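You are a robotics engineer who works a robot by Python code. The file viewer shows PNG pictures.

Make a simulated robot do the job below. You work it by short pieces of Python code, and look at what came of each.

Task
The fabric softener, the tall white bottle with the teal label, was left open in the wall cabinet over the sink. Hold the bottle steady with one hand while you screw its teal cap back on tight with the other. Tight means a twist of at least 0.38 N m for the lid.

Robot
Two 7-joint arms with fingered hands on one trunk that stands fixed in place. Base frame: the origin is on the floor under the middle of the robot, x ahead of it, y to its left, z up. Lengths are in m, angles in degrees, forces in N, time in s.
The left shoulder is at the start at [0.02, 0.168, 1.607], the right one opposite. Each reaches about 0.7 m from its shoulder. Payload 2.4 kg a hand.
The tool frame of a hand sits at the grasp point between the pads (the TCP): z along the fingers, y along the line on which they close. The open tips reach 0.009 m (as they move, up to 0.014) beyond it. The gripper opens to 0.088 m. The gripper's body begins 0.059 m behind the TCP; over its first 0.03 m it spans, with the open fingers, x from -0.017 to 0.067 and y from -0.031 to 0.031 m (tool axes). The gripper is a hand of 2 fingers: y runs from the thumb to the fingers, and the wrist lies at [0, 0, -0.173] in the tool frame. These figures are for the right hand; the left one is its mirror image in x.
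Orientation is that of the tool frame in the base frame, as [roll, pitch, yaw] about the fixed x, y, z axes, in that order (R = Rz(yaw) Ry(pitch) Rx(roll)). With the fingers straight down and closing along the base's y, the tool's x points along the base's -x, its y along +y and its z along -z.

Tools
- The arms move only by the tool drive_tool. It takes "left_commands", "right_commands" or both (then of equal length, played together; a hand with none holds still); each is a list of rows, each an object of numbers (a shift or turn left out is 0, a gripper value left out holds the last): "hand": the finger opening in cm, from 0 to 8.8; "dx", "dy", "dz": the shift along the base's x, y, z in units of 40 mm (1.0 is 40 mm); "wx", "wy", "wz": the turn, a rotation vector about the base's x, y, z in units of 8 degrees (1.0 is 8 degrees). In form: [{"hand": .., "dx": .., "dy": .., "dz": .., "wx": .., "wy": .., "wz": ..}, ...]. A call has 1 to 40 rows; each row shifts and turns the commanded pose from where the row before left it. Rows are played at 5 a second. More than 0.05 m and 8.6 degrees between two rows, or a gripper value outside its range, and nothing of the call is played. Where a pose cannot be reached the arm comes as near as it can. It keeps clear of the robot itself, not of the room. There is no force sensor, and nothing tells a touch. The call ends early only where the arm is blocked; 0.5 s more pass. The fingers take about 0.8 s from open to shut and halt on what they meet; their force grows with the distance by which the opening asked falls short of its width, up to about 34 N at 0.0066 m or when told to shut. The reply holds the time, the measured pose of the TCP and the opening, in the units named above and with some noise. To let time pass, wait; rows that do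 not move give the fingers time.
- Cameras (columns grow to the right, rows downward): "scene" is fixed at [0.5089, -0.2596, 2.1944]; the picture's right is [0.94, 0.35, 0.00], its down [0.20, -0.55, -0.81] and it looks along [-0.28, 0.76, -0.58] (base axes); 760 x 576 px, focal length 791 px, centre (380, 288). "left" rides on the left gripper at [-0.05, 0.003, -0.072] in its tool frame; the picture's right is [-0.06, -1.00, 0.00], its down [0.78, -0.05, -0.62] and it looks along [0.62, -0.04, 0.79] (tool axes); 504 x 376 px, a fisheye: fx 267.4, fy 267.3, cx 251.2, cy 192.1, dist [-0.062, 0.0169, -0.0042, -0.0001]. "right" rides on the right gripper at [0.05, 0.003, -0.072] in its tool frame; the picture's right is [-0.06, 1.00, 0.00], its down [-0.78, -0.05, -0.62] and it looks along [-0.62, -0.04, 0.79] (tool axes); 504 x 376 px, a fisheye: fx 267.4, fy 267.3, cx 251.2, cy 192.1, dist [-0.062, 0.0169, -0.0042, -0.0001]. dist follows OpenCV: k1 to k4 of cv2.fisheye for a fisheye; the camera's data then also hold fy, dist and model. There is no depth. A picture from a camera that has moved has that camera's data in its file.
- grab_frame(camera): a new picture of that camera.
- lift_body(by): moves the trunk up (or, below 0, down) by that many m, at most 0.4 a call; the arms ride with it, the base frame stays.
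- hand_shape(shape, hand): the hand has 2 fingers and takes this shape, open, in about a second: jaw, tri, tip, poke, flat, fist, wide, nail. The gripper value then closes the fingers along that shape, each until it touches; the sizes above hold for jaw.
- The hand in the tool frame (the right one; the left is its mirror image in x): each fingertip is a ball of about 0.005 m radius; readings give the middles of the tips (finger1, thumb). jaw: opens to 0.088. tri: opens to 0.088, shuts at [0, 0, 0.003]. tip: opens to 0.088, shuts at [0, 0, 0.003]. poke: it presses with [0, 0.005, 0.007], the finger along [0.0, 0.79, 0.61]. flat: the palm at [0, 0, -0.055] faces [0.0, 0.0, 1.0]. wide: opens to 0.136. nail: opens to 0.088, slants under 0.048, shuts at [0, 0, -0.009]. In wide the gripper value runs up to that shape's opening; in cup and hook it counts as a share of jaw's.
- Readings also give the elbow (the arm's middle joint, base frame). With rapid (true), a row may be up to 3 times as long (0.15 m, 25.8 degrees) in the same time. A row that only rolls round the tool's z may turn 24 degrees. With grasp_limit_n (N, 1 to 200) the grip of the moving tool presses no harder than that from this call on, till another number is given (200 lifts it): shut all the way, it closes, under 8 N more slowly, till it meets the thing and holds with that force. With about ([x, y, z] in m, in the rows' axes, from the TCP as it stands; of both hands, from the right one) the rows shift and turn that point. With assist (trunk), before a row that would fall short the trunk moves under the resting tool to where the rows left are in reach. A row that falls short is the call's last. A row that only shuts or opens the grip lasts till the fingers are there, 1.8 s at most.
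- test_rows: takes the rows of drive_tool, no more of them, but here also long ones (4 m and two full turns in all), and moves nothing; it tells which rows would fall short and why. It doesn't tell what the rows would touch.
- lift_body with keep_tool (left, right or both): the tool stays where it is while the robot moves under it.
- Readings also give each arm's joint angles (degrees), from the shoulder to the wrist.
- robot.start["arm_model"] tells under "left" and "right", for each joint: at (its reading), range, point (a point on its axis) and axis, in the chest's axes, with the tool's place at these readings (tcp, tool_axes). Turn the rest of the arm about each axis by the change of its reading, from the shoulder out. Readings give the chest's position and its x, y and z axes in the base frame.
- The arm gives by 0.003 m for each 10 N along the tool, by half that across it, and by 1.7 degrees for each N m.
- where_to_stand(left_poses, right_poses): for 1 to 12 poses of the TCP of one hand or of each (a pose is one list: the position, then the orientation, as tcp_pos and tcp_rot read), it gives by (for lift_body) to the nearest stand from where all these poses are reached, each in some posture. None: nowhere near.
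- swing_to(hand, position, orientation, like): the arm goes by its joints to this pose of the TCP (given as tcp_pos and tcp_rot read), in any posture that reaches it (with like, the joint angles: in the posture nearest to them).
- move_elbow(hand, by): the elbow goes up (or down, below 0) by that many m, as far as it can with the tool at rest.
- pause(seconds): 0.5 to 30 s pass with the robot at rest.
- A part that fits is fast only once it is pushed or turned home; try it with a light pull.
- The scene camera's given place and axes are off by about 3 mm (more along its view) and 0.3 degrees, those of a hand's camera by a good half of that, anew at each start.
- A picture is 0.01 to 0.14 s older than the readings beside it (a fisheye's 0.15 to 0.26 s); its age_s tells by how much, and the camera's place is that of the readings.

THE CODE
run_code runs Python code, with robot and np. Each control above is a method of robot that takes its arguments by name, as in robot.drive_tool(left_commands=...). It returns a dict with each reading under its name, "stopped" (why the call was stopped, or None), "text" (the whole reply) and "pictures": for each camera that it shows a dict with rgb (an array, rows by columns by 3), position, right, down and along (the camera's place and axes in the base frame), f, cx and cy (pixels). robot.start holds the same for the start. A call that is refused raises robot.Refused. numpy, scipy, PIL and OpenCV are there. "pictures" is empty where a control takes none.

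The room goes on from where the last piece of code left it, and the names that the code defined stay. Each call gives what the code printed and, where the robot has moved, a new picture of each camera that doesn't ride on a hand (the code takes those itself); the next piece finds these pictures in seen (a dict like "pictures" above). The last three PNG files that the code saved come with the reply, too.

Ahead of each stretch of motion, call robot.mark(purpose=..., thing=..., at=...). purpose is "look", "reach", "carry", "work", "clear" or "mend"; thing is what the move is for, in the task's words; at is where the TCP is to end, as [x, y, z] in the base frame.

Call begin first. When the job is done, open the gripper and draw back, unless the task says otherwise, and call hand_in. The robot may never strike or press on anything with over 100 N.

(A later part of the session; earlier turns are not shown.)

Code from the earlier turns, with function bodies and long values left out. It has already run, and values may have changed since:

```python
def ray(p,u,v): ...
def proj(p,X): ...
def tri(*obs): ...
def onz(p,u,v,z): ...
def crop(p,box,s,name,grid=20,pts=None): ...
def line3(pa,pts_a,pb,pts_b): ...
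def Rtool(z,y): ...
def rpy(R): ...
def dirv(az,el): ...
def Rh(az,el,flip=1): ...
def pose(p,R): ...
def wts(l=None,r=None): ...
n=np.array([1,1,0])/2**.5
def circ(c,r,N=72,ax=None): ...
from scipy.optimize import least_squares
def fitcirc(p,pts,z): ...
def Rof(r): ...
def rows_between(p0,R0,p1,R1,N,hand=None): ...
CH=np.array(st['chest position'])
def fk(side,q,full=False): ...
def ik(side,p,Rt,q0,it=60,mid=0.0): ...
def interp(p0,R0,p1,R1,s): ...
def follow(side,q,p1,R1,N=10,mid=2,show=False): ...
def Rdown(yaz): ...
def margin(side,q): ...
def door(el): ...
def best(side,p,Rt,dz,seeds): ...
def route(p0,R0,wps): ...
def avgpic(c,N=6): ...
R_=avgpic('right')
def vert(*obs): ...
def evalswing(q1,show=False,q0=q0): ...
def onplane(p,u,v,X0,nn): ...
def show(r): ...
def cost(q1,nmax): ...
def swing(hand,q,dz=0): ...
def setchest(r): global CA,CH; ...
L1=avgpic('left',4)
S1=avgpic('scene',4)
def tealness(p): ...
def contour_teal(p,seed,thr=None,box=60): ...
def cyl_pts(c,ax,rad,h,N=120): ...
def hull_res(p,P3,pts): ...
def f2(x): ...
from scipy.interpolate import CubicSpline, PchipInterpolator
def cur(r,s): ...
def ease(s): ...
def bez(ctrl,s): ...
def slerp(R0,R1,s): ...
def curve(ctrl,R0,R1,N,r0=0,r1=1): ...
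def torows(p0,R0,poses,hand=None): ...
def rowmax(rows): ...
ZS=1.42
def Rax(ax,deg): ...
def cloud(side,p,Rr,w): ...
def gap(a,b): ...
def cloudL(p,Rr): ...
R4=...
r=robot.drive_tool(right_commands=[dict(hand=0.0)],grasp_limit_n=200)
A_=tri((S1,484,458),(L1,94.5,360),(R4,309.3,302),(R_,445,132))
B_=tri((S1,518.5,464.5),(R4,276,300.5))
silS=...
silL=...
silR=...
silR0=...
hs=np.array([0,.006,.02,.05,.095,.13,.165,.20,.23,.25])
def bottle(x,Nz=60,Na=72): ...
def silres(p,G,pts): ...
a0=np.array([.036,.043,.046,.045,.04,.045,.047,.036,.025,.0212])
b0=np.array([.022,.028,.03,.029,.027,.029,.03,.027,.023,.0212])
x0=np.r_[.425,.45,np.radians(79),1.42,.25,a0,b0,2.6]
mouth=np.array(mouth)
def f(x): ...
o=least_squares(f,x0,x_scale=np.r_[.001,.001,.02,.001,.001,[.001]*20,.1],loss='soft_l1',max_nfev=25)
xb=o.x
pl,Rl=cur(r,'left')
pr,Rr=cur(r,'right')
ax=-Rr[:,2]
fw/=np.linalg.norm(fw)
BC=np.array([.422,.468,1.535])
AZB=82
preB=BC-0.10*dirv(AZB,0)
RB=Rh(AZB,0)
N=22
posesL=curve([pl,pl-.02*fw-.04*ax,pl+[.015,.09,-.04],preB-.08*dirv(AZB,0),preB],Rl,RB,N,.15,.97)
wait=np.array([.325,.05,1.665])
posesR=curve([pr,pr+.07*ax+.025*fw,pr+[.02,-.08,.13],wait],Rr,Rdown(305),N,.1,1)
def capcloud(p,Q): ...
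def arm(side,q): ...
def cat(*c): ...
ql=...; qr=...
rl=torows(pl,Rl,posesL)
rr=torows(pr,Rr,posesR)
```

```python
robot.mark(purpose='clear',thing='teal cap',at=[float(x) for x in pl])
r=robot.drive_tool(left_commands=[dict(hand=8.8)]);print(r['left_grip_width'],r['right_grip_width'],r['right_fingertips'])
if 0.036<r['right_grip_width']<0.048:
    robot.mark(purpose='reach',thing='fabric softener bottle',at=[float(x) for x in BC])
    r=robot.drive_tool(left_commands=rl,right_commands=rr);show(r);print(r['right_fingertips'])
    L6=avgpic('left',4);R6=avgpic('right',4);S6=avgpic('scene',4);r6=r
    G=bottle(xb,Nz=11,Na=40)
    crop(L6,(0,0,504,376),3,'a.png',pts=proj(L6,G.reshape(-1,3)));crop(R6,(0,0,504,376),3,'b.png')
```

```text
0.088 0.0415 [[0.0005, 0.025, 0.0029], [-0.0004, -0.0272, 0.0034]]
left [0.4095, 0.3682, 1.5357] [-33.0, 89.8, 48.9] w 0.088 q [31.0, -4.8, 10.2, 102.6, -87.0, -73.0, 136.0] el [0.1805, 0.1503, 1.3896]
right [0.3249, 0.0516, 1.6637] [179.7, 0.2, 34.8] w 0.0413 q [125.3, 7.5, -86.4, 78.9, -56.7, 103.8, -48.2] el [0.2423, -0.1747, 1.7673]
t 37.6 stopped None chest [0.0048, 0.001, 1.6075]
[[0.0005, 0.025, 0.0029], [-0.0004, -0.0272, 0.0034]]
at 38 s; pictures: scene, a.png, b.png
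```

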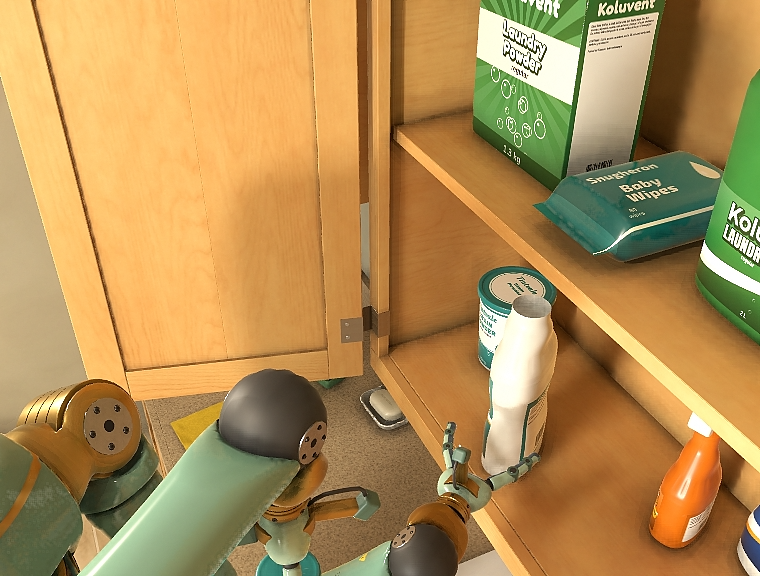

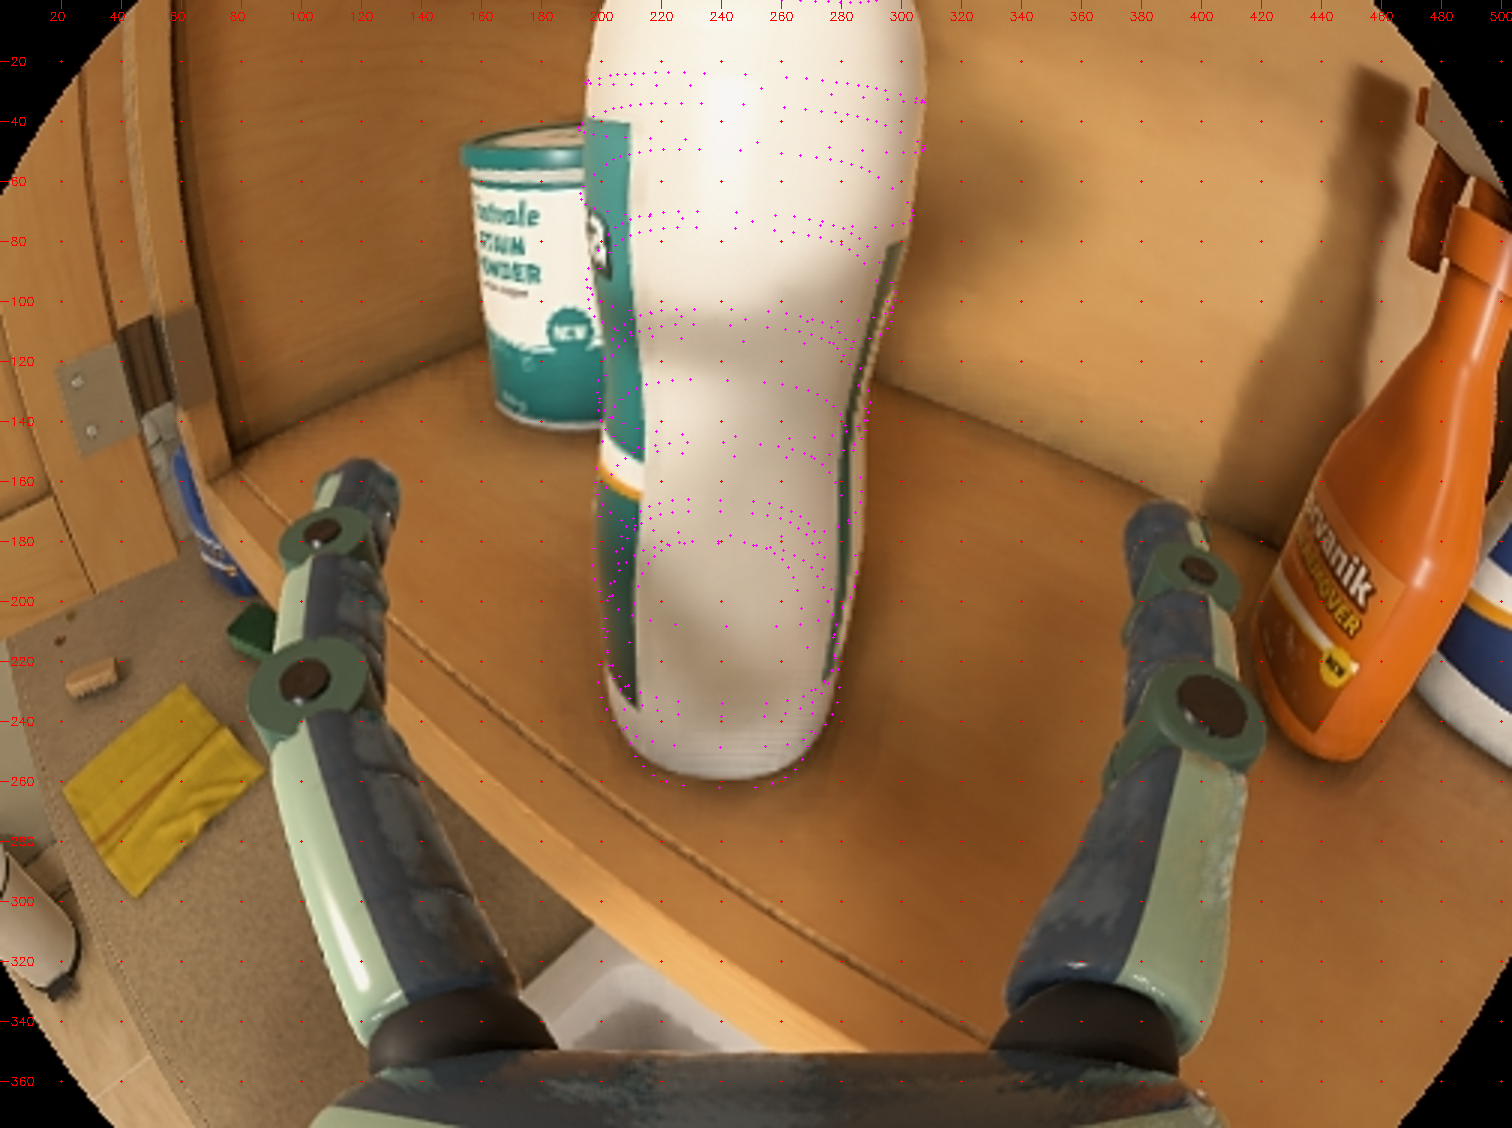

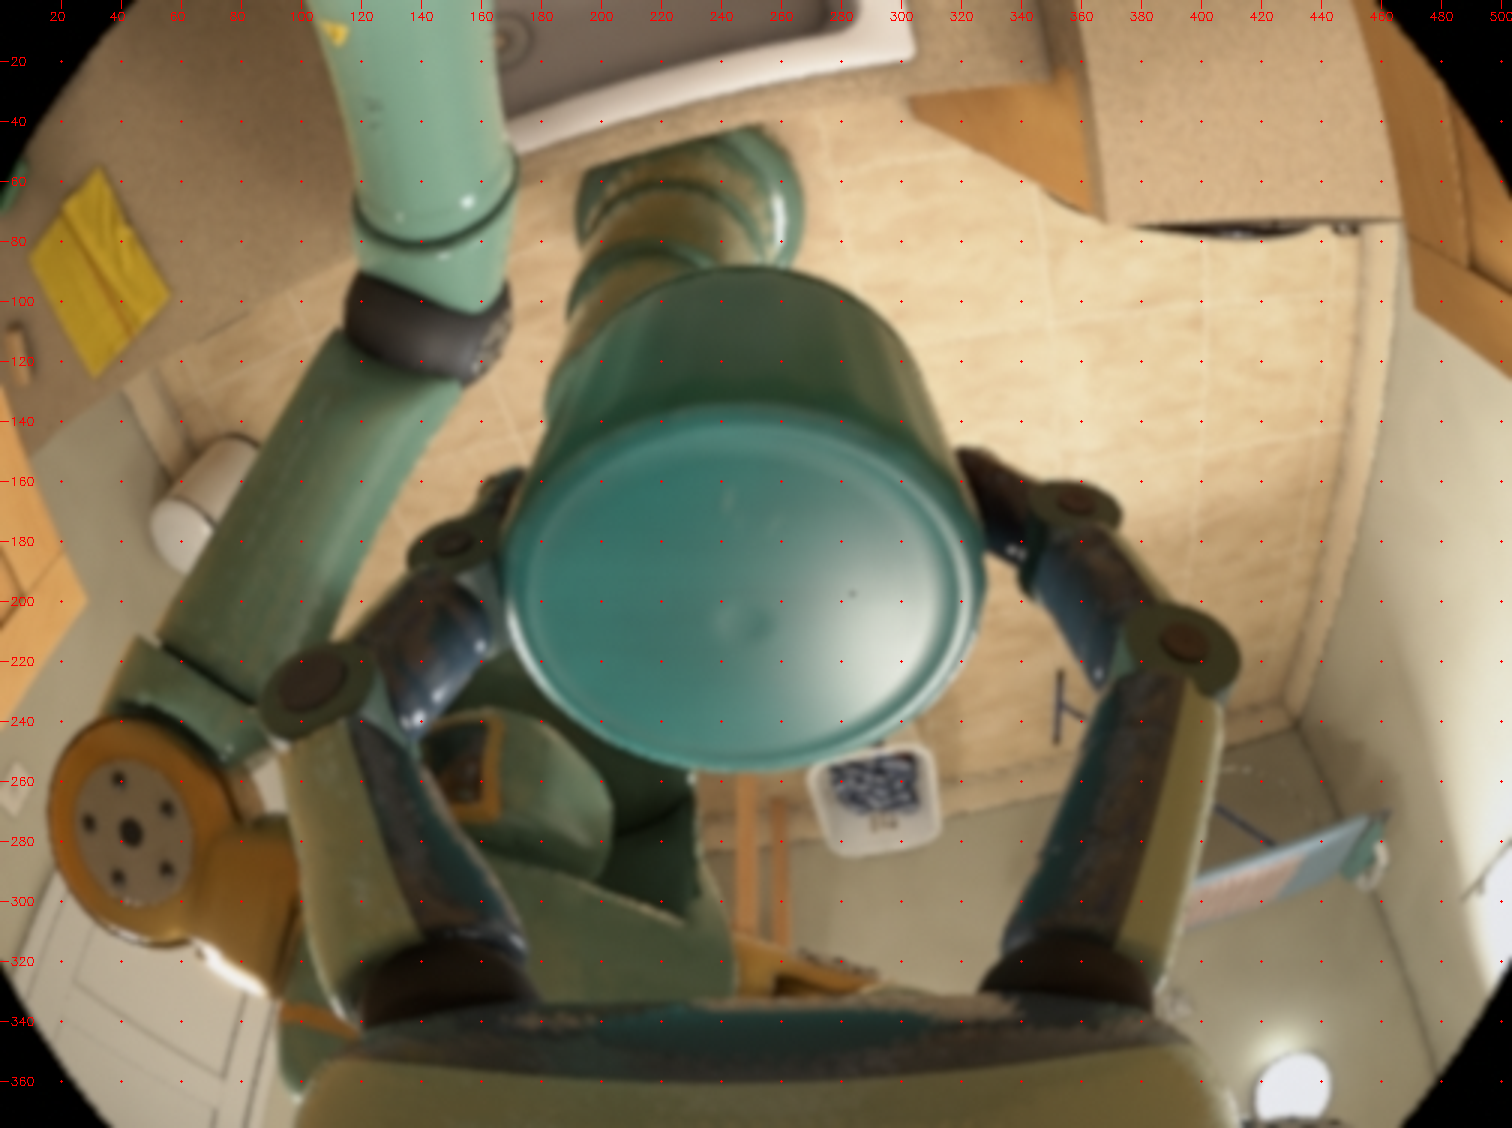

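```python
silL6=np.array([(199.5,0),(195.5,20),(194.3,40),(194.8,60),(196.5,80),(198.5,100),(200,120),(200,140),(199,160),(198.3,180),(199,200),(200.8,220),(204.5,238),(212,251),(224,257.5),(240,259.5),(256,257.5),(268,251),(276.5,238),(281.5,220),(285,200),(287.3,180),(288,160),(289,140),(292.5,120),(298.5,100),(303.5,80),(306.5,60),(308,40),(307.7,20),(304,0)])
print('label',tri((S1,484,458),(L1,94.5,360),(L6,212.5,236.5),(R4,309.3,302)),tri((S1,518.5,464.5),(L6,273.5,226.5),(R4,276,300.5)))
print('tops',tri((S1,492.5,381),(L6,209.5,41)),tri((S1,527.5,403.5),(L6,295,82),(L1,14.5,215.5)))
x0=np.r_[.423,.468,np.radians(82),1.42,.24,a0,b0,3.0]
def shift(p,d): q=dict(p);q['position']=p['position']+d;return q
def f(x):
    G=bottle(x,Nz=120);Sx=shift(S1,x[26:29]);Rx=x[29]
    sm=np.r_[np.diff(x[5:15]-a0,1)[:7],np.diff(x[15:25]-b0,1)[:7]]/.002
    return np.r_[silres(Sx,G,silS),.5*silres(L1,G,silL),silres(L6,G,silL6),silres(shift(R4,R4['down']*Rx),G,silR),silres(shift(R_,R_['down']*Rx),G,silR0),silres(Sx,G[-1:],mouth),(x[3]-1.4205)/.0007,(x[5:25]-x0[5:25])/.005,(x[14]-x[24])/.0002,(x[25]-3)/.4,x[26:29]/.004,Rx/.002,sm]
o=least_squares(f,np.r_[x0,0,0,0,0],x_scale=np.r_[.001,.001,.02,.001,.001,[.001]*20,.1,[.001]*4],loss='soft_l1',max_nfev=30)
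xb=o.x;print(xb[:2],np.degrees(xb[2]),xb[3:5],'\n',xb[5:15],'\n',xb[15:25],xb[25:],np.abs(o.fun).mean())
pl,Rl=cur(r,'left');pr,Rr=cur(r,'right')
tips=np.array(r['left_fingertips'])
crop(S6,(420,405,560,530),9,'a.png',grid=10,pts=proj(S6,np.r_[pl+tips@Rl.T,pl+np.array([[0,.049,-.011],[0,-.049,-.011],[-.05,.003,-.072]])@Rl.T]))
```

```text
label (array([0.3957, 0.4302, 1.4378]), [0.0021, 0.0028, 0.0006, 0.0015]) (array([0.4401, 0.4296, 1.4428]), [0.0022, 0.0029, 0.0009])
tops (array([0.396 , 0.4215, 1.5738]), [0.0001, 0.0001]) (array([0.4381, 0.421 , 1.5542]), [0.0015, 0.0004, 0.0012])
[0.4217 0.4695] 82.64880271211439 [1.4201 0.2383] 
 [0.045  0.0516 0.0512 0.0492 0.0438 0.0493 0.0519 0.0404 0.0246 0.0216] 
 [0.0262 0.032  0.0332 0.0333 0.0299 0.0317 0.0332 0.0288 0.0242 0.0216] [ 2.8802 -0.0013  0.0047 -0.0004  0.0059] 0.5880444197058264
at 38 s; pictures: a.png
```

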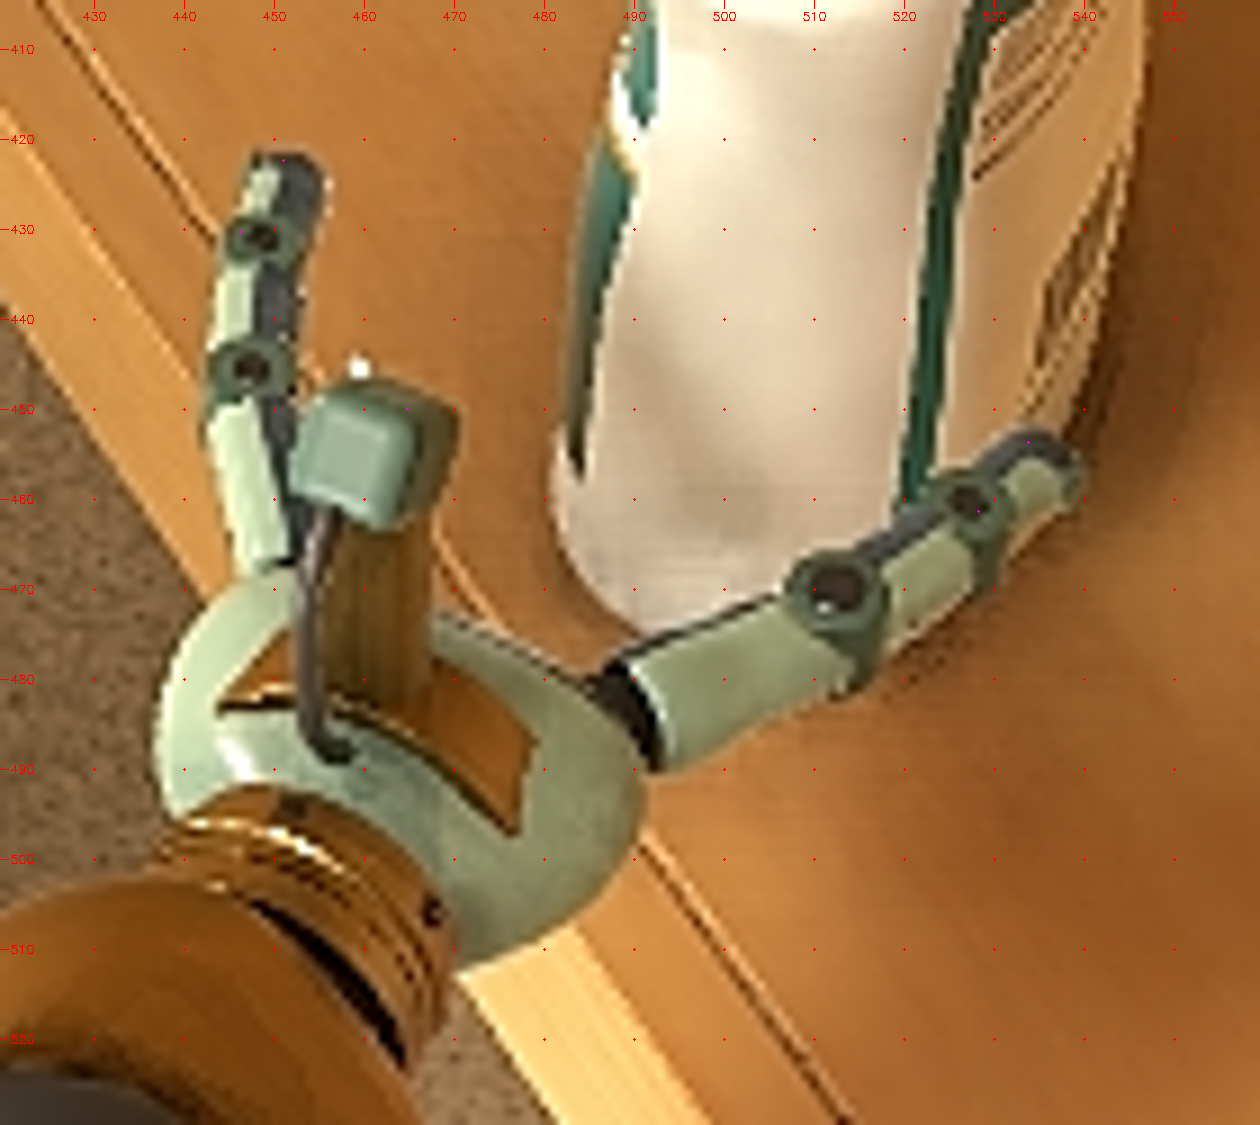

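```python
AZB=83;RB=Rh(AZB,0);BC=np.array([.4208,.4696,1.530]);tg=BC-0.001*dirv(AZB,0)
poses=curve([pl,tg-0.06*dirv(AZB,0),tg],Rl,RB,8,0,.5)
rows=torows(pl,Rl,poses);print(rowmax(rows))
tx=robot.test_rows(left_commands=rows)['text'];print(tx)
if 'every row is in reach' in tx:
    robot.mark(purpose='reach',thing='fabric softener bottle',at=[float(x) for x in tg])
    r=robot.drive_tool(left_commands=rows);show(r)
    L7=avgpic('left',3);S7=avgpic('scene',3)
    crop(L7,(0,0,504,376),2,'a.png',pts=proj(L7,bottle(xb,Nz=11,Na=40).reshape(-1,3)));crop(S7,(420,280,600,490),5,'b.png')
```

```text
(np.float64(0.0167), np.float64(0.34))
every row is in reach
left fingertips at the last pose, as now bent (base frame): [[0.371, 0.478, 1.53], [0.469, 0.467, 1.53]]
left [0.4194, 0.4701, 1.5315] [32.5, 89.9, 115.5] w 0.088 q [35.6, 6.5, 20.3, 91.4, -77.8, -64.6, 138.8] el [0.197, 0.2065, 1.4034]
right [0.3234, 0.051, 1.6642] [179.7, 0.2, 34.8] w 0.0413 q [125.3, 7.5, -86.3, 78.9, -56.7, 103.8, -48.2] el [0.2423, -0.1747, 1.7673]
t 39.6 stopped None chest [0.0041, 0.001, 1.6069]
at 40 s; pictures: scene, a.png, b.png
```

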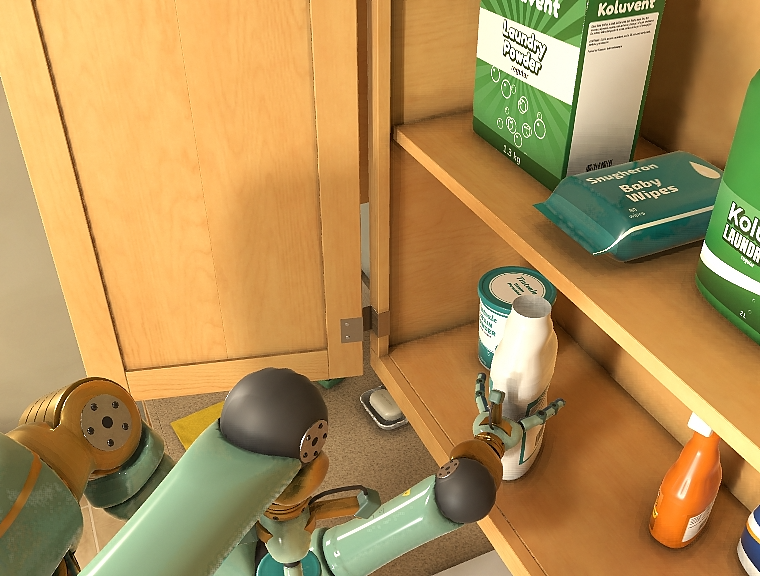

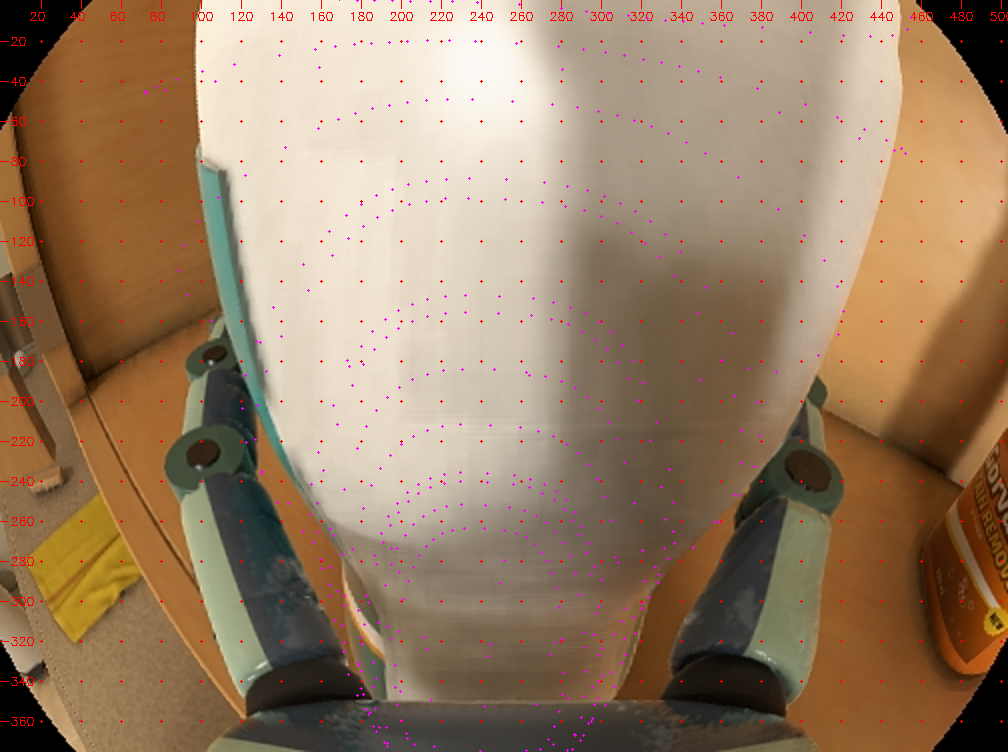

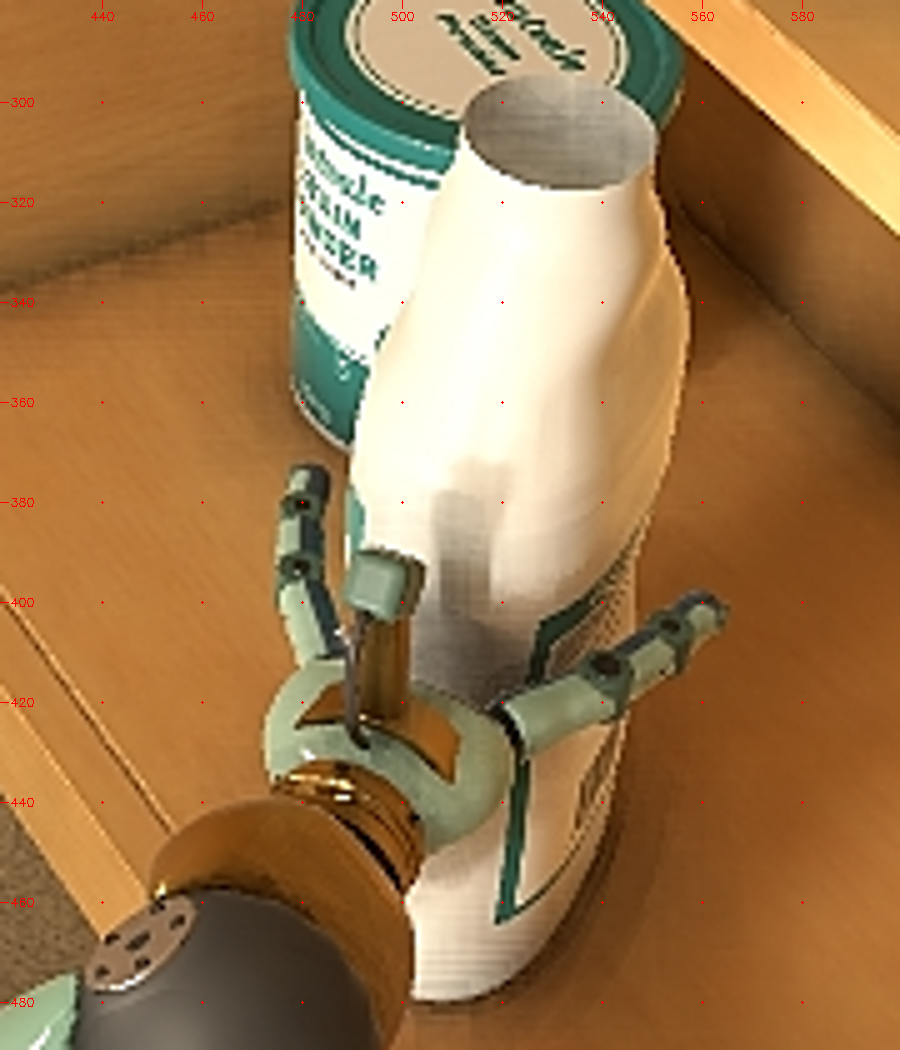

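```python
rows=[dict(dx=.002/.04,dz=-.001/.04,hand=7.8),dict(hand=0.0)]
r=robot.drive_tool(left_commands=rows,grasp_limit_n=200);show(r);print(r['left_fingertips'])
L8=avgpic('left',3);S8=avgpic('scene',4);r8=r
crop(L8,(0,0,504,376),2,'a.png');crop(S8,(420,280,600,490),5,'b.png',pts=mouth)
```

```text
left [0.4214, 0.4681, 1.529] [179.7, 89.8, -96.8] w 0.0618 q [35.9, 6.3, 20.1, 90.8, -78.4, -65.0, 139.3] el [0.1999, 0.2088, 1.407]
right [0.3235, 0.0512, 1.6644] [179.7, 0.2, 34.8] w 0.0413 q [125.3, 7.7, -86.3, 79.1, -56.6, 103.9, -48.1] el [0.2425, -0.1759, 1.765]
t 41.8 stopped None chest [0.0057, 0.0031, 1.6073]
[[-0.0004, 0.0312, 0.0058], [0.0001, -0.0335, 0.005]]
at 42 s; pictures: scene, a.png, b.png
```

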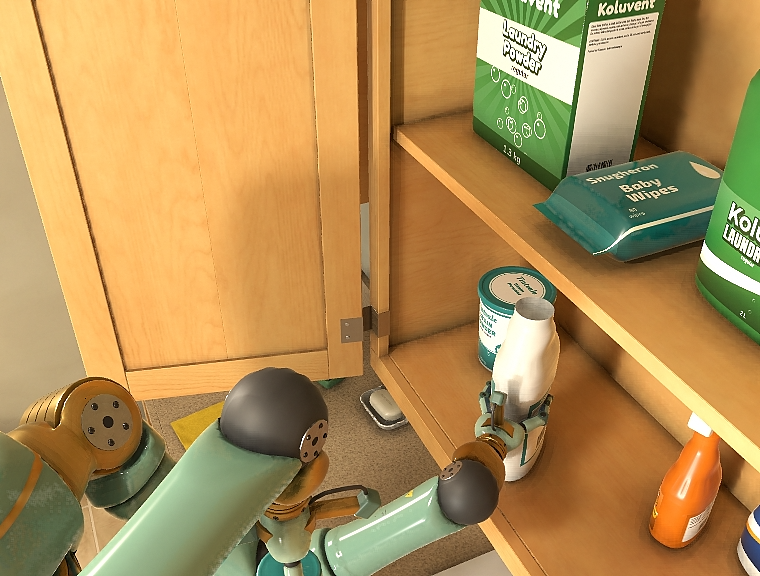

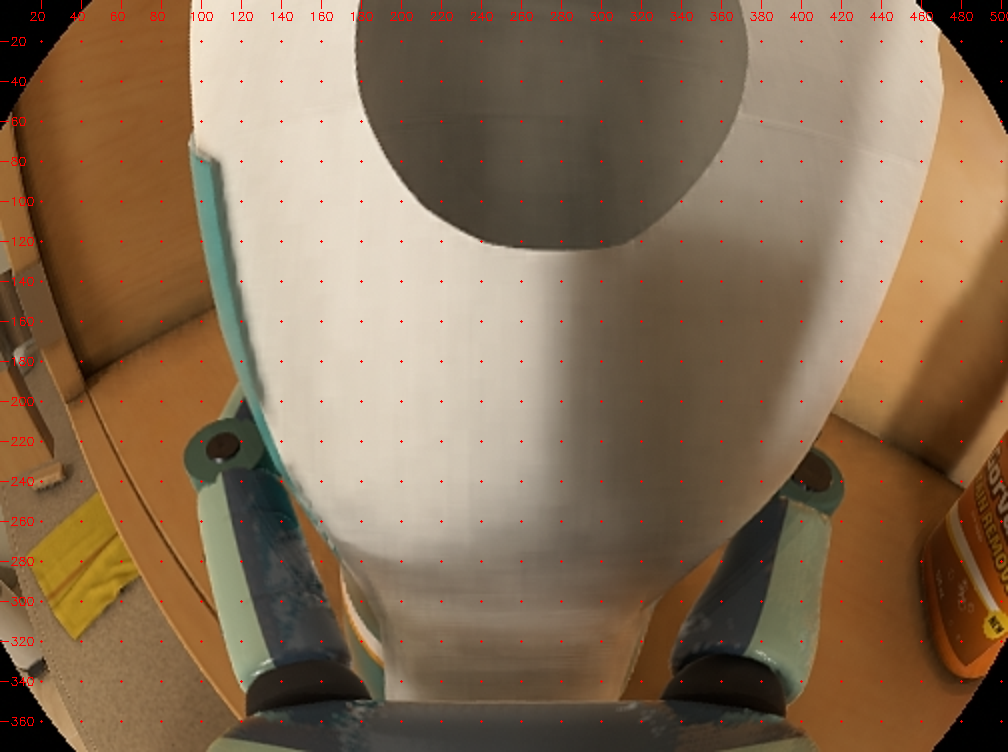

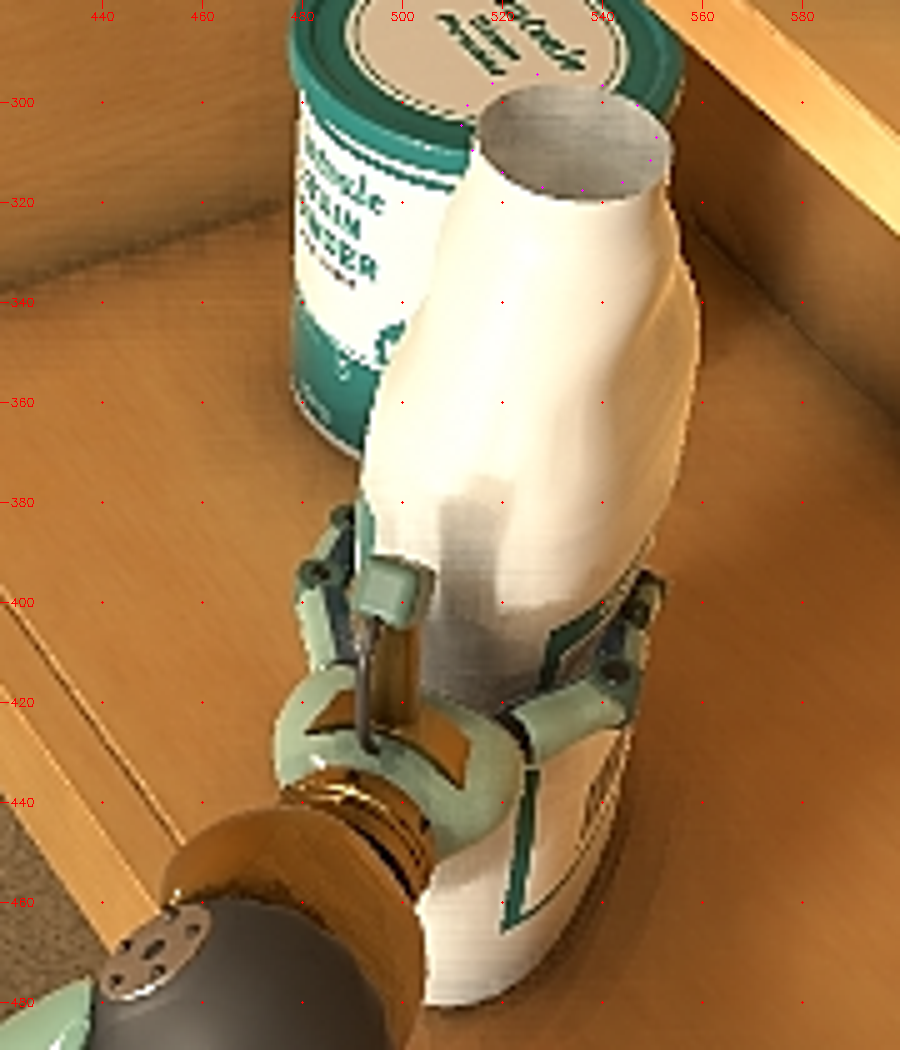

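```python
M=np.array([.33,.15,1.57]);wl=M-[0,0,.129]
robot.mark(purpose='carry',thing='fabric softener bottle',at=[float(x) for x in wl])
b=-dirv(83,0)
rows=[dict(dz=.003/.04),dict(dz=.006/.04,dx=b[0]*.002/.04,dy=b[1]*.002/.04),dict(dz=.005/.04,dx=b[0]*.005/.04,dy=b[1]*.005/.04)]
r=robot.drive_tool(left_commands=rows);show(r);print(r['left_fingertips'])
L9=avgpic('left',3);S9=avgpic('scene',4);r9=r
crop(L9,(0,0,504,376),2,'a.png');crop(S9,(450,270,590,490),6,'b.png',grid=10)
```

```text
left [0.4206, 0.4614, 1.5448] [143.0, 89.9, -133.6] w 0.0618 q [37.2, 5.5, 19.5, 92.9, -78.3, -66.1, 136.1] el [0.2026, 0.2016, 1.4109]
right [0.3235, 0.0511, 1.6644] [179.7, 0.2, 34.8] w 0.0413 q [125.4, 7.7, -86.3, 79.2, -56.6, 103.8, -48.0] el [0.2426, -0.1769, 1.7666]
t 43.0 stopped None chest [0.006, 0.003, 1.6073]
[[-0.0004, 0.0312, 0.0058], [0.0001, -0.0335, 0.005]]
at 43 s; pictures: scene, a.png, b.png
```

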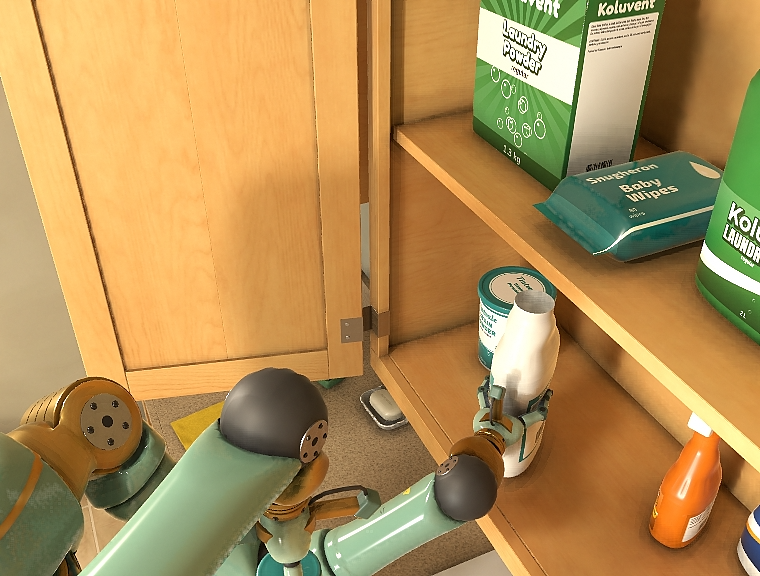

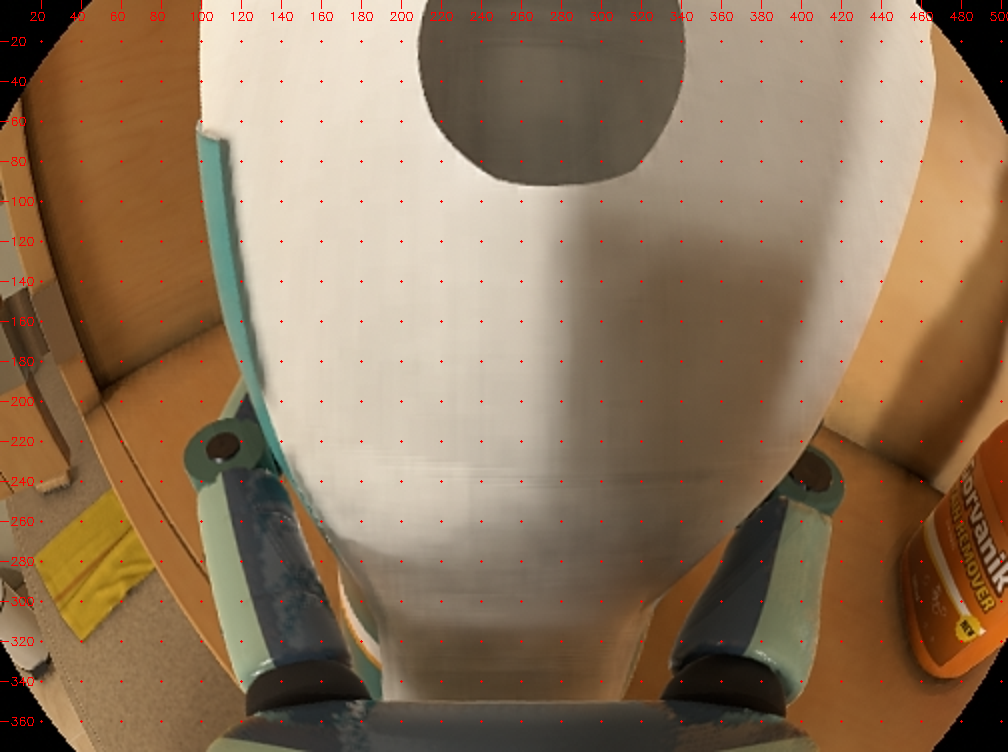

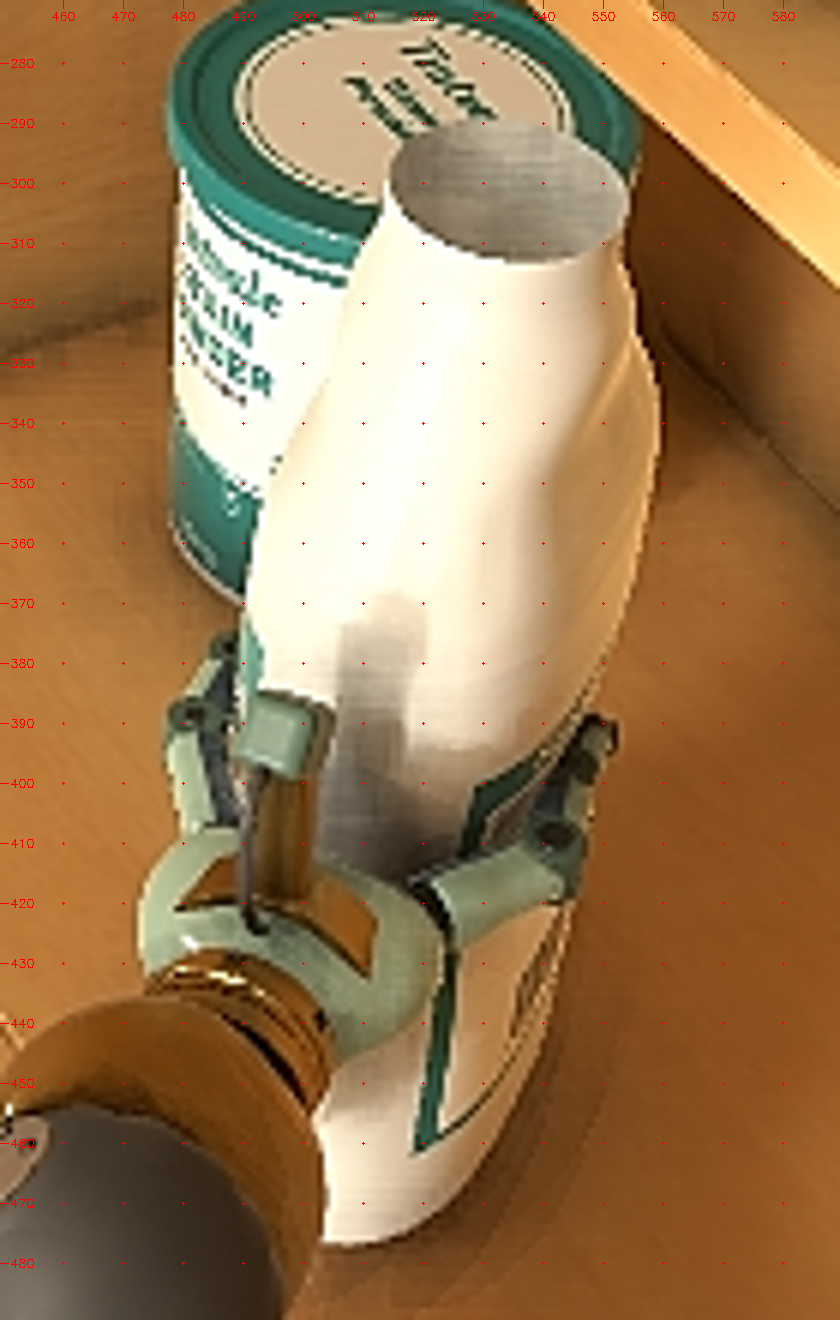

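```python
pl,Rl=cur(r,'left');pr,Rr=cur(r,'right')
Sc=lambda p:shift(p,xb[26:29])
m9=np.array([(529,289.3),(520,291.3),(515,296),(513.8,300),(516.5,305),(523,309.8),(531,312.6),(539,313.2),(547,311.7),(552.5,307.5),(553.8,302.5),(550,296),(543,291.7)])
for z in (1.670,1.674,1.678):
    x,f_=fitcirc(Sc(S9),m9,z);print(z,x,np.abs(f_).max().round(4),((np.r_[x[:2],z]-pl)@Rl).round(4))
x,_=fitcirc(Sc(S9),m9,1.674);mT=(np.r_[x[:2],1.674]-pl)@Rl
AZW=-45;RW=Rh(AZW,0);wl=M-RW@mT
N=30
posesL=curve([pl,pl+[-.008,-.13,.012],pl+[.0,-.24,.02],wl+[.11,.04,-.02],wl],Rl,RW,N,.12,1)
YS=50;view=M-0.035*dirv(YS+90,0)+[0,0,.072]
posesR=[(bez([pr,pr+[.01,.0,.005],view+[0,-.03,.02],view],ease(np.clip((i/N-.35)/.65,0,1))),Rax([0,0,1],(YS+360-305)*ease(min(1,i/N/.9)))@slerp(Rr,Rdown(305),i/N)) for i in range(1,N+1)]
G0=(bottle(xb,Nz=8,Na=24).reshape(-1,3)-np.array(r8['left_tcp_pos']))@Rof(r8['left_tcp_rot'])
ql=np.array(r['left_joint angles']);qr=np.array(r['right_joint angles'])
for a,b in zip(posesL,posesR):
    ql,e1,el=ik('left',*a,ql,it=10,mid=2);qr,e2,_=ik('right',*b,qr,it=10,mid=2)
    Gw=a[0]+G0@a[1].T;cl=cloud('left',*a,.06)
    print(a[0].round(3),b[0].round(3),round(gap(cat(cl,arm('left',ql),(Gw,np.zeros(len(Gw)))),cat(cloud('right',*b,.05),capcloud(*b),arm('right',qr))),3),'shelf',np.maximum(.549-Gw@n,Gw[:,2]-ZS).min().round(3),ql.round(),qr.round(),round(door(el),2))
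rl=torows(pl,Rl,posesL);rr=torows(pr,Rr,posesR);print(rowmax(rl),rowmax(rr))
print(robot.test_rows(left_commands=rl,right_commands=rr)['text'])
```

```text
1.67 [0.4244 0.4635 0.022 ] 0.0005 [-0.1252 -0.0034  0.0024]
1.674 [0.425  0.458  0.0218] 0.0005 [-0.1292 -0.0047 -0.003 ]
1.678 [0.4257 0.4525 0.0216] 0.0005 [-0.1332 -0.0059 -0.0084]
[0.42  0.453 1.546] [0.324 0.051 1.664] 0.186 shelf 0.016 [ 37.   5.  19.  92. -79. -67. 136.] [126.   7. -88.  78. -56. 103. -51.] 0.34
[0.42  0.444 1.546] [0.324 0.051 1.664] 0.179 shelf 0.017 [ 37.   4.  18.  94. -80. -68. 136.] [127.   7. -89.  78. -55. 102. -54.] 0.35
[0.419 0.432 1.547] [0.324 0.051 1.664] 0.171 shelf 0.018 [ 37.   3.  17.  95. -81. -69. 136.] [128.   7. -90.  78. -54. 102. -57.] 0.35
[0.419 0.419 1.548] [0.324 0.051 1.664] 0.161 shelf 0.019 [ 36.   2.  15.  97. -81. -70. 135.] [128.   7. -91.  78. -54. 101. -61.] 0.35
[0.418 0.405 1.549] [0.324 0.051 1.664] 0.15 shelf 0.02 [ 34.   1.  14. 100. -80. -70. 133.] [128.   7. -91.  78. -53. 101. -64.] 0.36
[0.418 0.39  1.55 ] [0.324 0.051 1.664] 0.138 shelf 0.021 [ 32.  -1.  12. 104. -78. -70. 131.] [129.   7. -92.  78. -53. 101. -68.] 0.36
[0.418 0.375 1.55 ] [0.324 0.051 1.664] 0.125 shelf 0.021 [ 30.  -1.  10. 107. -75. -69. 129.] [129.   7. -92.  78. -53. 101. -73.] 0.36
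[0.418 0.359 1.549] [0.324 0.051 1.664] 0.113 shelf 0.02 [ 28.  -2.   8. 111. -72. -69. 127.] [129.   7. -92.  78. -53. 100. -77.] 0.36
[0.418 0.342 1.548] [0.324 0.051 1.664] 0.104 shelf 0.019 [ 26.  -2.   6. 115. -69. -68. 125.] [129.   7. -92.  78. -53. 100. -82.] 0.35
[0.418 0.326 1.546] [0.324 0.051 1.664] 0.098 shelf 0.017 [ 23.  -2.   4. 118. -65. -68. 123.] [129.   7. -92.  78. -53. 100. -86.] 0.35
[0.419 0.31  1.542] [0.324 0.051 1.665] 0.095 shelf 0.013 [ 21.  -2.   2. 122. -61. -67. 121.] [129.   7. -92.  78. -53. 100. -91.] 0.34
[0.419 0.294 1.538] [0.325 0.051 1.665] 0.096 shelf 0.009 [ 18.  -1.   0. 125. -56. -66. 120.] [129.   7. -92.  78. -53. 100. -97.] 0.33
[0.42  0.279 1.532] [0.326 0.052 1.665] 0.101 shelf 0.008 [ 15.   0.  -1. 127. -51. -64. 119.] [ 129.    7.  -92.   77.  -53.  101. -102.] 0.32
[0.42  0.265 1.526] [0.328 0.053 1.666] 0.109 shelf 0.011 [ 12.   2.  -2. 130. -45. -62. 118.] [ 129.    6.  -92.   76.  -53.  101. -107.] 0.31
[0.419 0.252 1.518] [0.33  0.055 1.666] 0.118 shelf 0.021 [  9.   4.  -3. 132. -39. -59. 117.] [ 128.    6.  -92.   75.  -53.  101. -113.] 0.29
[0.419 0.24  1.509] [0.332 0.058 1.666] 0.13 shelf 0.03 [  6.   6.  -3. 133. -32. -56. 116.] [ 128.    5.  -92.   74.  -54.  101. -118.] 0.28
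[0.417 0.228 1.5  ] [0.335 0.061 1.666] 0.137 shelf 0.04 [  3.   9.  -3. 134. -25. -53. 116.] [ 128.    4.  -92.   73.  -54.  102. -123.] 0.26
[0.415 0.218 1.491] [0.337 0.066 1.665] 0.129 shelf 0.05 [ -0.  12.  -2. 134. -19. -48. 115.] [ 127.    3.  -92.   71.  -55.  102. -128.] 0.24
[0.412 0.209 1.482] [0.34  0.071 1.664] 0.116 shelf 0.06 [ -3.  16.  -2. 134. -11. -43. 115.] [ 127.    2.  -91.   69.  -55.  102. -133.] 0.21
[0.409 0.2   1.473] [0.343 0.077 1.663] 0.104 shelf 0.071 [ -6.  20.  -2. 134.  -5. -38. 114.] [ 126.    0.  -91.   67.  -56.  103. -138.] 0.19
[0.404 0.192 1.464] [0.346 0.083 1.661] 0.094 shelf 0.081 [ -8.  25.  -1. 133.   2. -33. 113.] [ 126.   -1.  -91.   65.  -56.  103. -143.] 0.17
[0.398 0.186 1.457] [0.349 0.089 1.659] 0.086 shelf 0.092 [-10.  30.  -2. 132.   9. -27. 112.] [ 125.   -3.  -91.   62.  -57.  103. -147.] 0.15
[0.391 0.179 1.451] [0.351 0.096 1.657] 0.078 shelf 0.104 [-12.  36.  -3. 131.  14. -22. 111.] [ 125.   -5.  -90.   60.  -58.  103. -151.] 0.13
[0.383 0.174 1.446] [0.353 0.102 1.655] 0.072 shelf 0.115 [-14.  41.  -4. 130.  20. -16. 110.] [ 124.   -6.  -90.   58.  -59.  104. -155.] 0.11
[0.375 0.169 1.442] [0.354 0.108 1.653] 0.067 shelf 0.126 [-15.  47.  -5. 129.  24. -10. 109.] [ 123.   -8.  -90.   56.  -59.  104. -158.] 0.09
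[0.367 0.164 1.44 ] [0.355 0.113 1.65 ] 0.063 shelf 0.138 [-16.  53.  -7. 129.  28.  -5. 109.] [ 123.   -9.  -90.   55.  -60.  104. -160.] 0.08
[0.358 0.16  1.439] [0.356 0.118 1.648] 0.061 shelf 0.148 [-17.  58.  -9. 129.  30.   0. 109.] [ 122.  -10.  -89.   53.  -61.  104. -162.] 0.07
[0.35  0.157 1.439] [0.357 0.122 1.645] 0.059 shelf 0.157 [-17.  62. -11. 129.  32.   5. 109.] [ 122.  -11.  -89.   52.  -61.  104. -163.] 0.06
[0.342 0.154 1.44 ] [0.357 0.125 1.643] 0.056 shelf 0.165 [-17.  66. -12. 129.  34.   8. 109.] [ 122.  -12.  -89.   52.  -61.  104. -163.] 0.06
[0.335 0.151 1.441] [0.357 0.128 1.642] 0.054 shelf 0.172 [-18.  69. -14. 129.  35.  11. 109.] [ 122.  -12.  -89.   51.  -62.  104. -163.] 0.06
(np.float64(0.0165), np.float64(6.32)) (np.float64(0.0072), np.float64(5.06))
every row is in reach
left fingertips at the last pose, as now bent (base frame): [[0.361, 0.17, 1.439], [0.315, 0.126, 1.439]]
right fingertips at the last pose, as now bent (base frame): [[0.374, 0.146, 1.639], [0.34, 0.105, 1.639]]
at 43 s; pictures: scene
```

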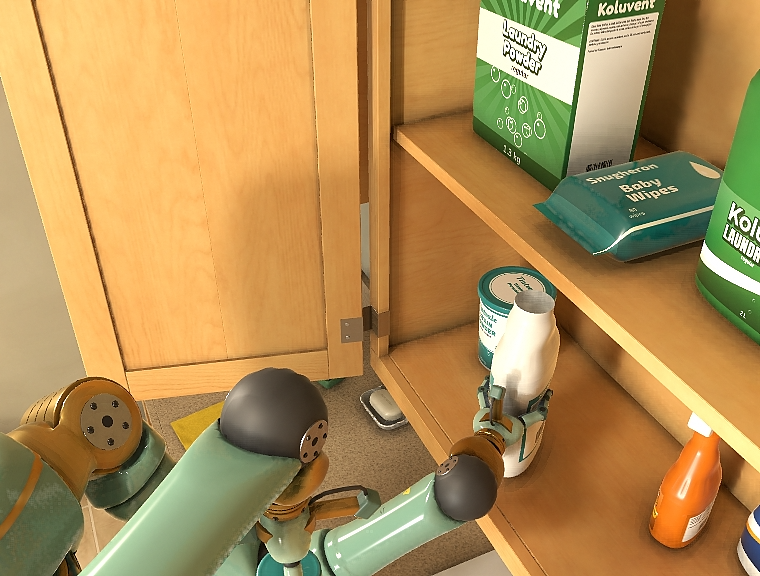

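```python
AZW=-40;RW=Rh(AZW,0);M=np.array([.335,.145,1.567]);wl=M-RW@mT
posesL=curve([pl,pl+[-.008,-.14,.012],pl+[-.005,-.26,.04],wl+[.11,.035,-.02],wl],Rl,RW,N,.12,1)
view=M-0.035*dirv(YS+90,0)+[0,0,.072]
posesR=[(bez([pr,pr+[.01,.0,.005],view+[0,-.03,.02],view],ease(np.clip((i/N-.35)/.65,0,1))),Rax([0,0,1],(YS+360-305)*ease(min(1,i/N/.9)))@slerp(Rr,Rdown(305),i/N)) for i in range(1,N+1)]
def worst_door(p,Q):
    w=p-0.173*Q[:,2];s=CH+np.array([.017,.166,0]);d=np.linalg.norm(w-s);u=(w-s)/d;a=(d*d+.272**2-.251**2)/2/d;rho=np.sqrt(.272**2-a*a);m=np.array([.533,-.846,0])
    return door(s+a*u)-rho*np.linalg.norm(m-u*(m@u))
print('worst door',min(worst_door(*a) for a in posesL),'shelf',min(np.maximum(.549-(a[0]+G0@a[1].T)@n,(a[0]+G0@a[1].T)[:,2]-ZS).min() for a in posesL))
print('gap',min(gap(cat(cloud('left',*a,.06),(a[0]+G0@a[1].T,np.zeros(len(G0)))),cat(cloud('right',*b,.05),capcloud(*b))) for a,b in zip(posesL,posesR)))
rl=torows(pl,Rl,posesL);rr=torows(pr,Rr,posesR);print(rowmax(rl),rowmax(rr))
tx=robot.test_rows(left_commands=rl,right_commands=rr)['text'];print(tx)
carryL=posesL
```

```text
worst door 0.060633347244108016 shelf 0.01506683323900071
gap 0.053809645428742024
(np.float64(0.0175), np.float64(6.07)) (np.float64(0.0071), np.float64(5.06))
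every row is in reach
left fingertips at the last pose, as now bent (base frame): [[0.364, 0.168, 1.436], [0.322, 0.12, 1.436]]
right fingertips at the last pose, as now bent (base frame): [[0.379, 0.141, 1.636], [0.345, 0.1, 1.636]]
at 43 s; pictures: scene
```

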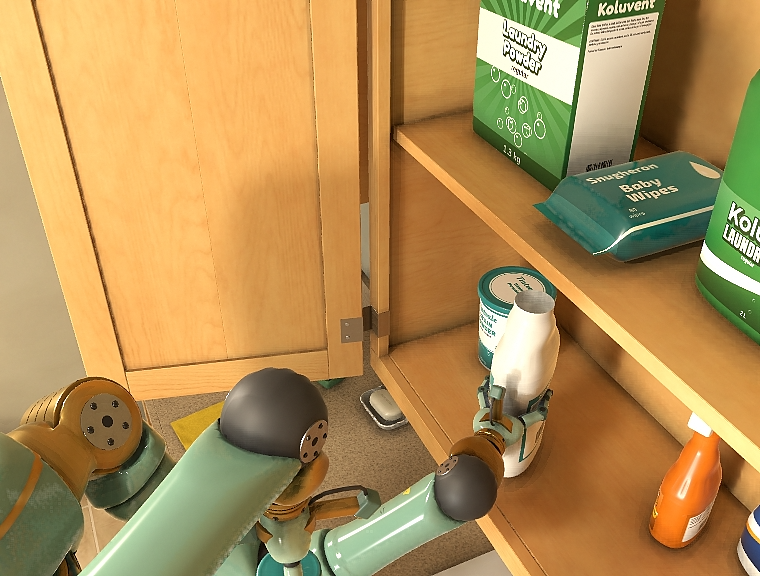

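```python
robot.mark(purpose='carry',thing='fabric softener bottle',at=[float(x) for x in wl])
r=robot.drive_tool(left_commands=rl,right_commands=rr);show(r);print(r['left_fingertips'],r['right_fingertips'],door(np.array(r['left_elbow'])))
L10=avgpic('left',2);R10=avgpic('right',5);S10=avgpic('scene',5);r10=r
pl,Rl=cur(r,'left');pr,Rr=cur(r,'right');mw=pl+Rl@mT
crop(R10,(0,0,504,376),3,'a.png',pts=proj(R10,circ(mw,.0217)));crop(S10,(260,420,460,576),6,'b.png',pts=proj(Sc(S10),circ(mw,.0217)));crop(L10,(0,0,504,376),2,'c.png')
```

```text
left [0.3403, 0.1483, 1.4351] [-166.5, 89.8, 153.4] w 0.0613 q [-19.4, 59.4, -9.7, 131.3, 21.5, 1.9, 116.5] el [-0.0026, 0.3961, 1.4636]
right [0.363, 0.1216, 1.6385] [-179.6, 0.1, 140.0] w 0.0414 q [120.2, -10.4, -87.6, 53.1, -63.8, 105.0, -162.5] el [0.245, -0.0927, 1.7411]
t 50.1 stopped None chest [0.005, 0.0041, 1.6061]
[[-0.0001, 0.0316, 0.0052], [-0.0005, -0.0315, 0.0052]] [[0.0005, 0.025, 0.0029], [-0.0004, -0.0272, 0.0034]] 0.06442959999999995
at 50 s; pictures: scene, a.png, b.png, c.png
```

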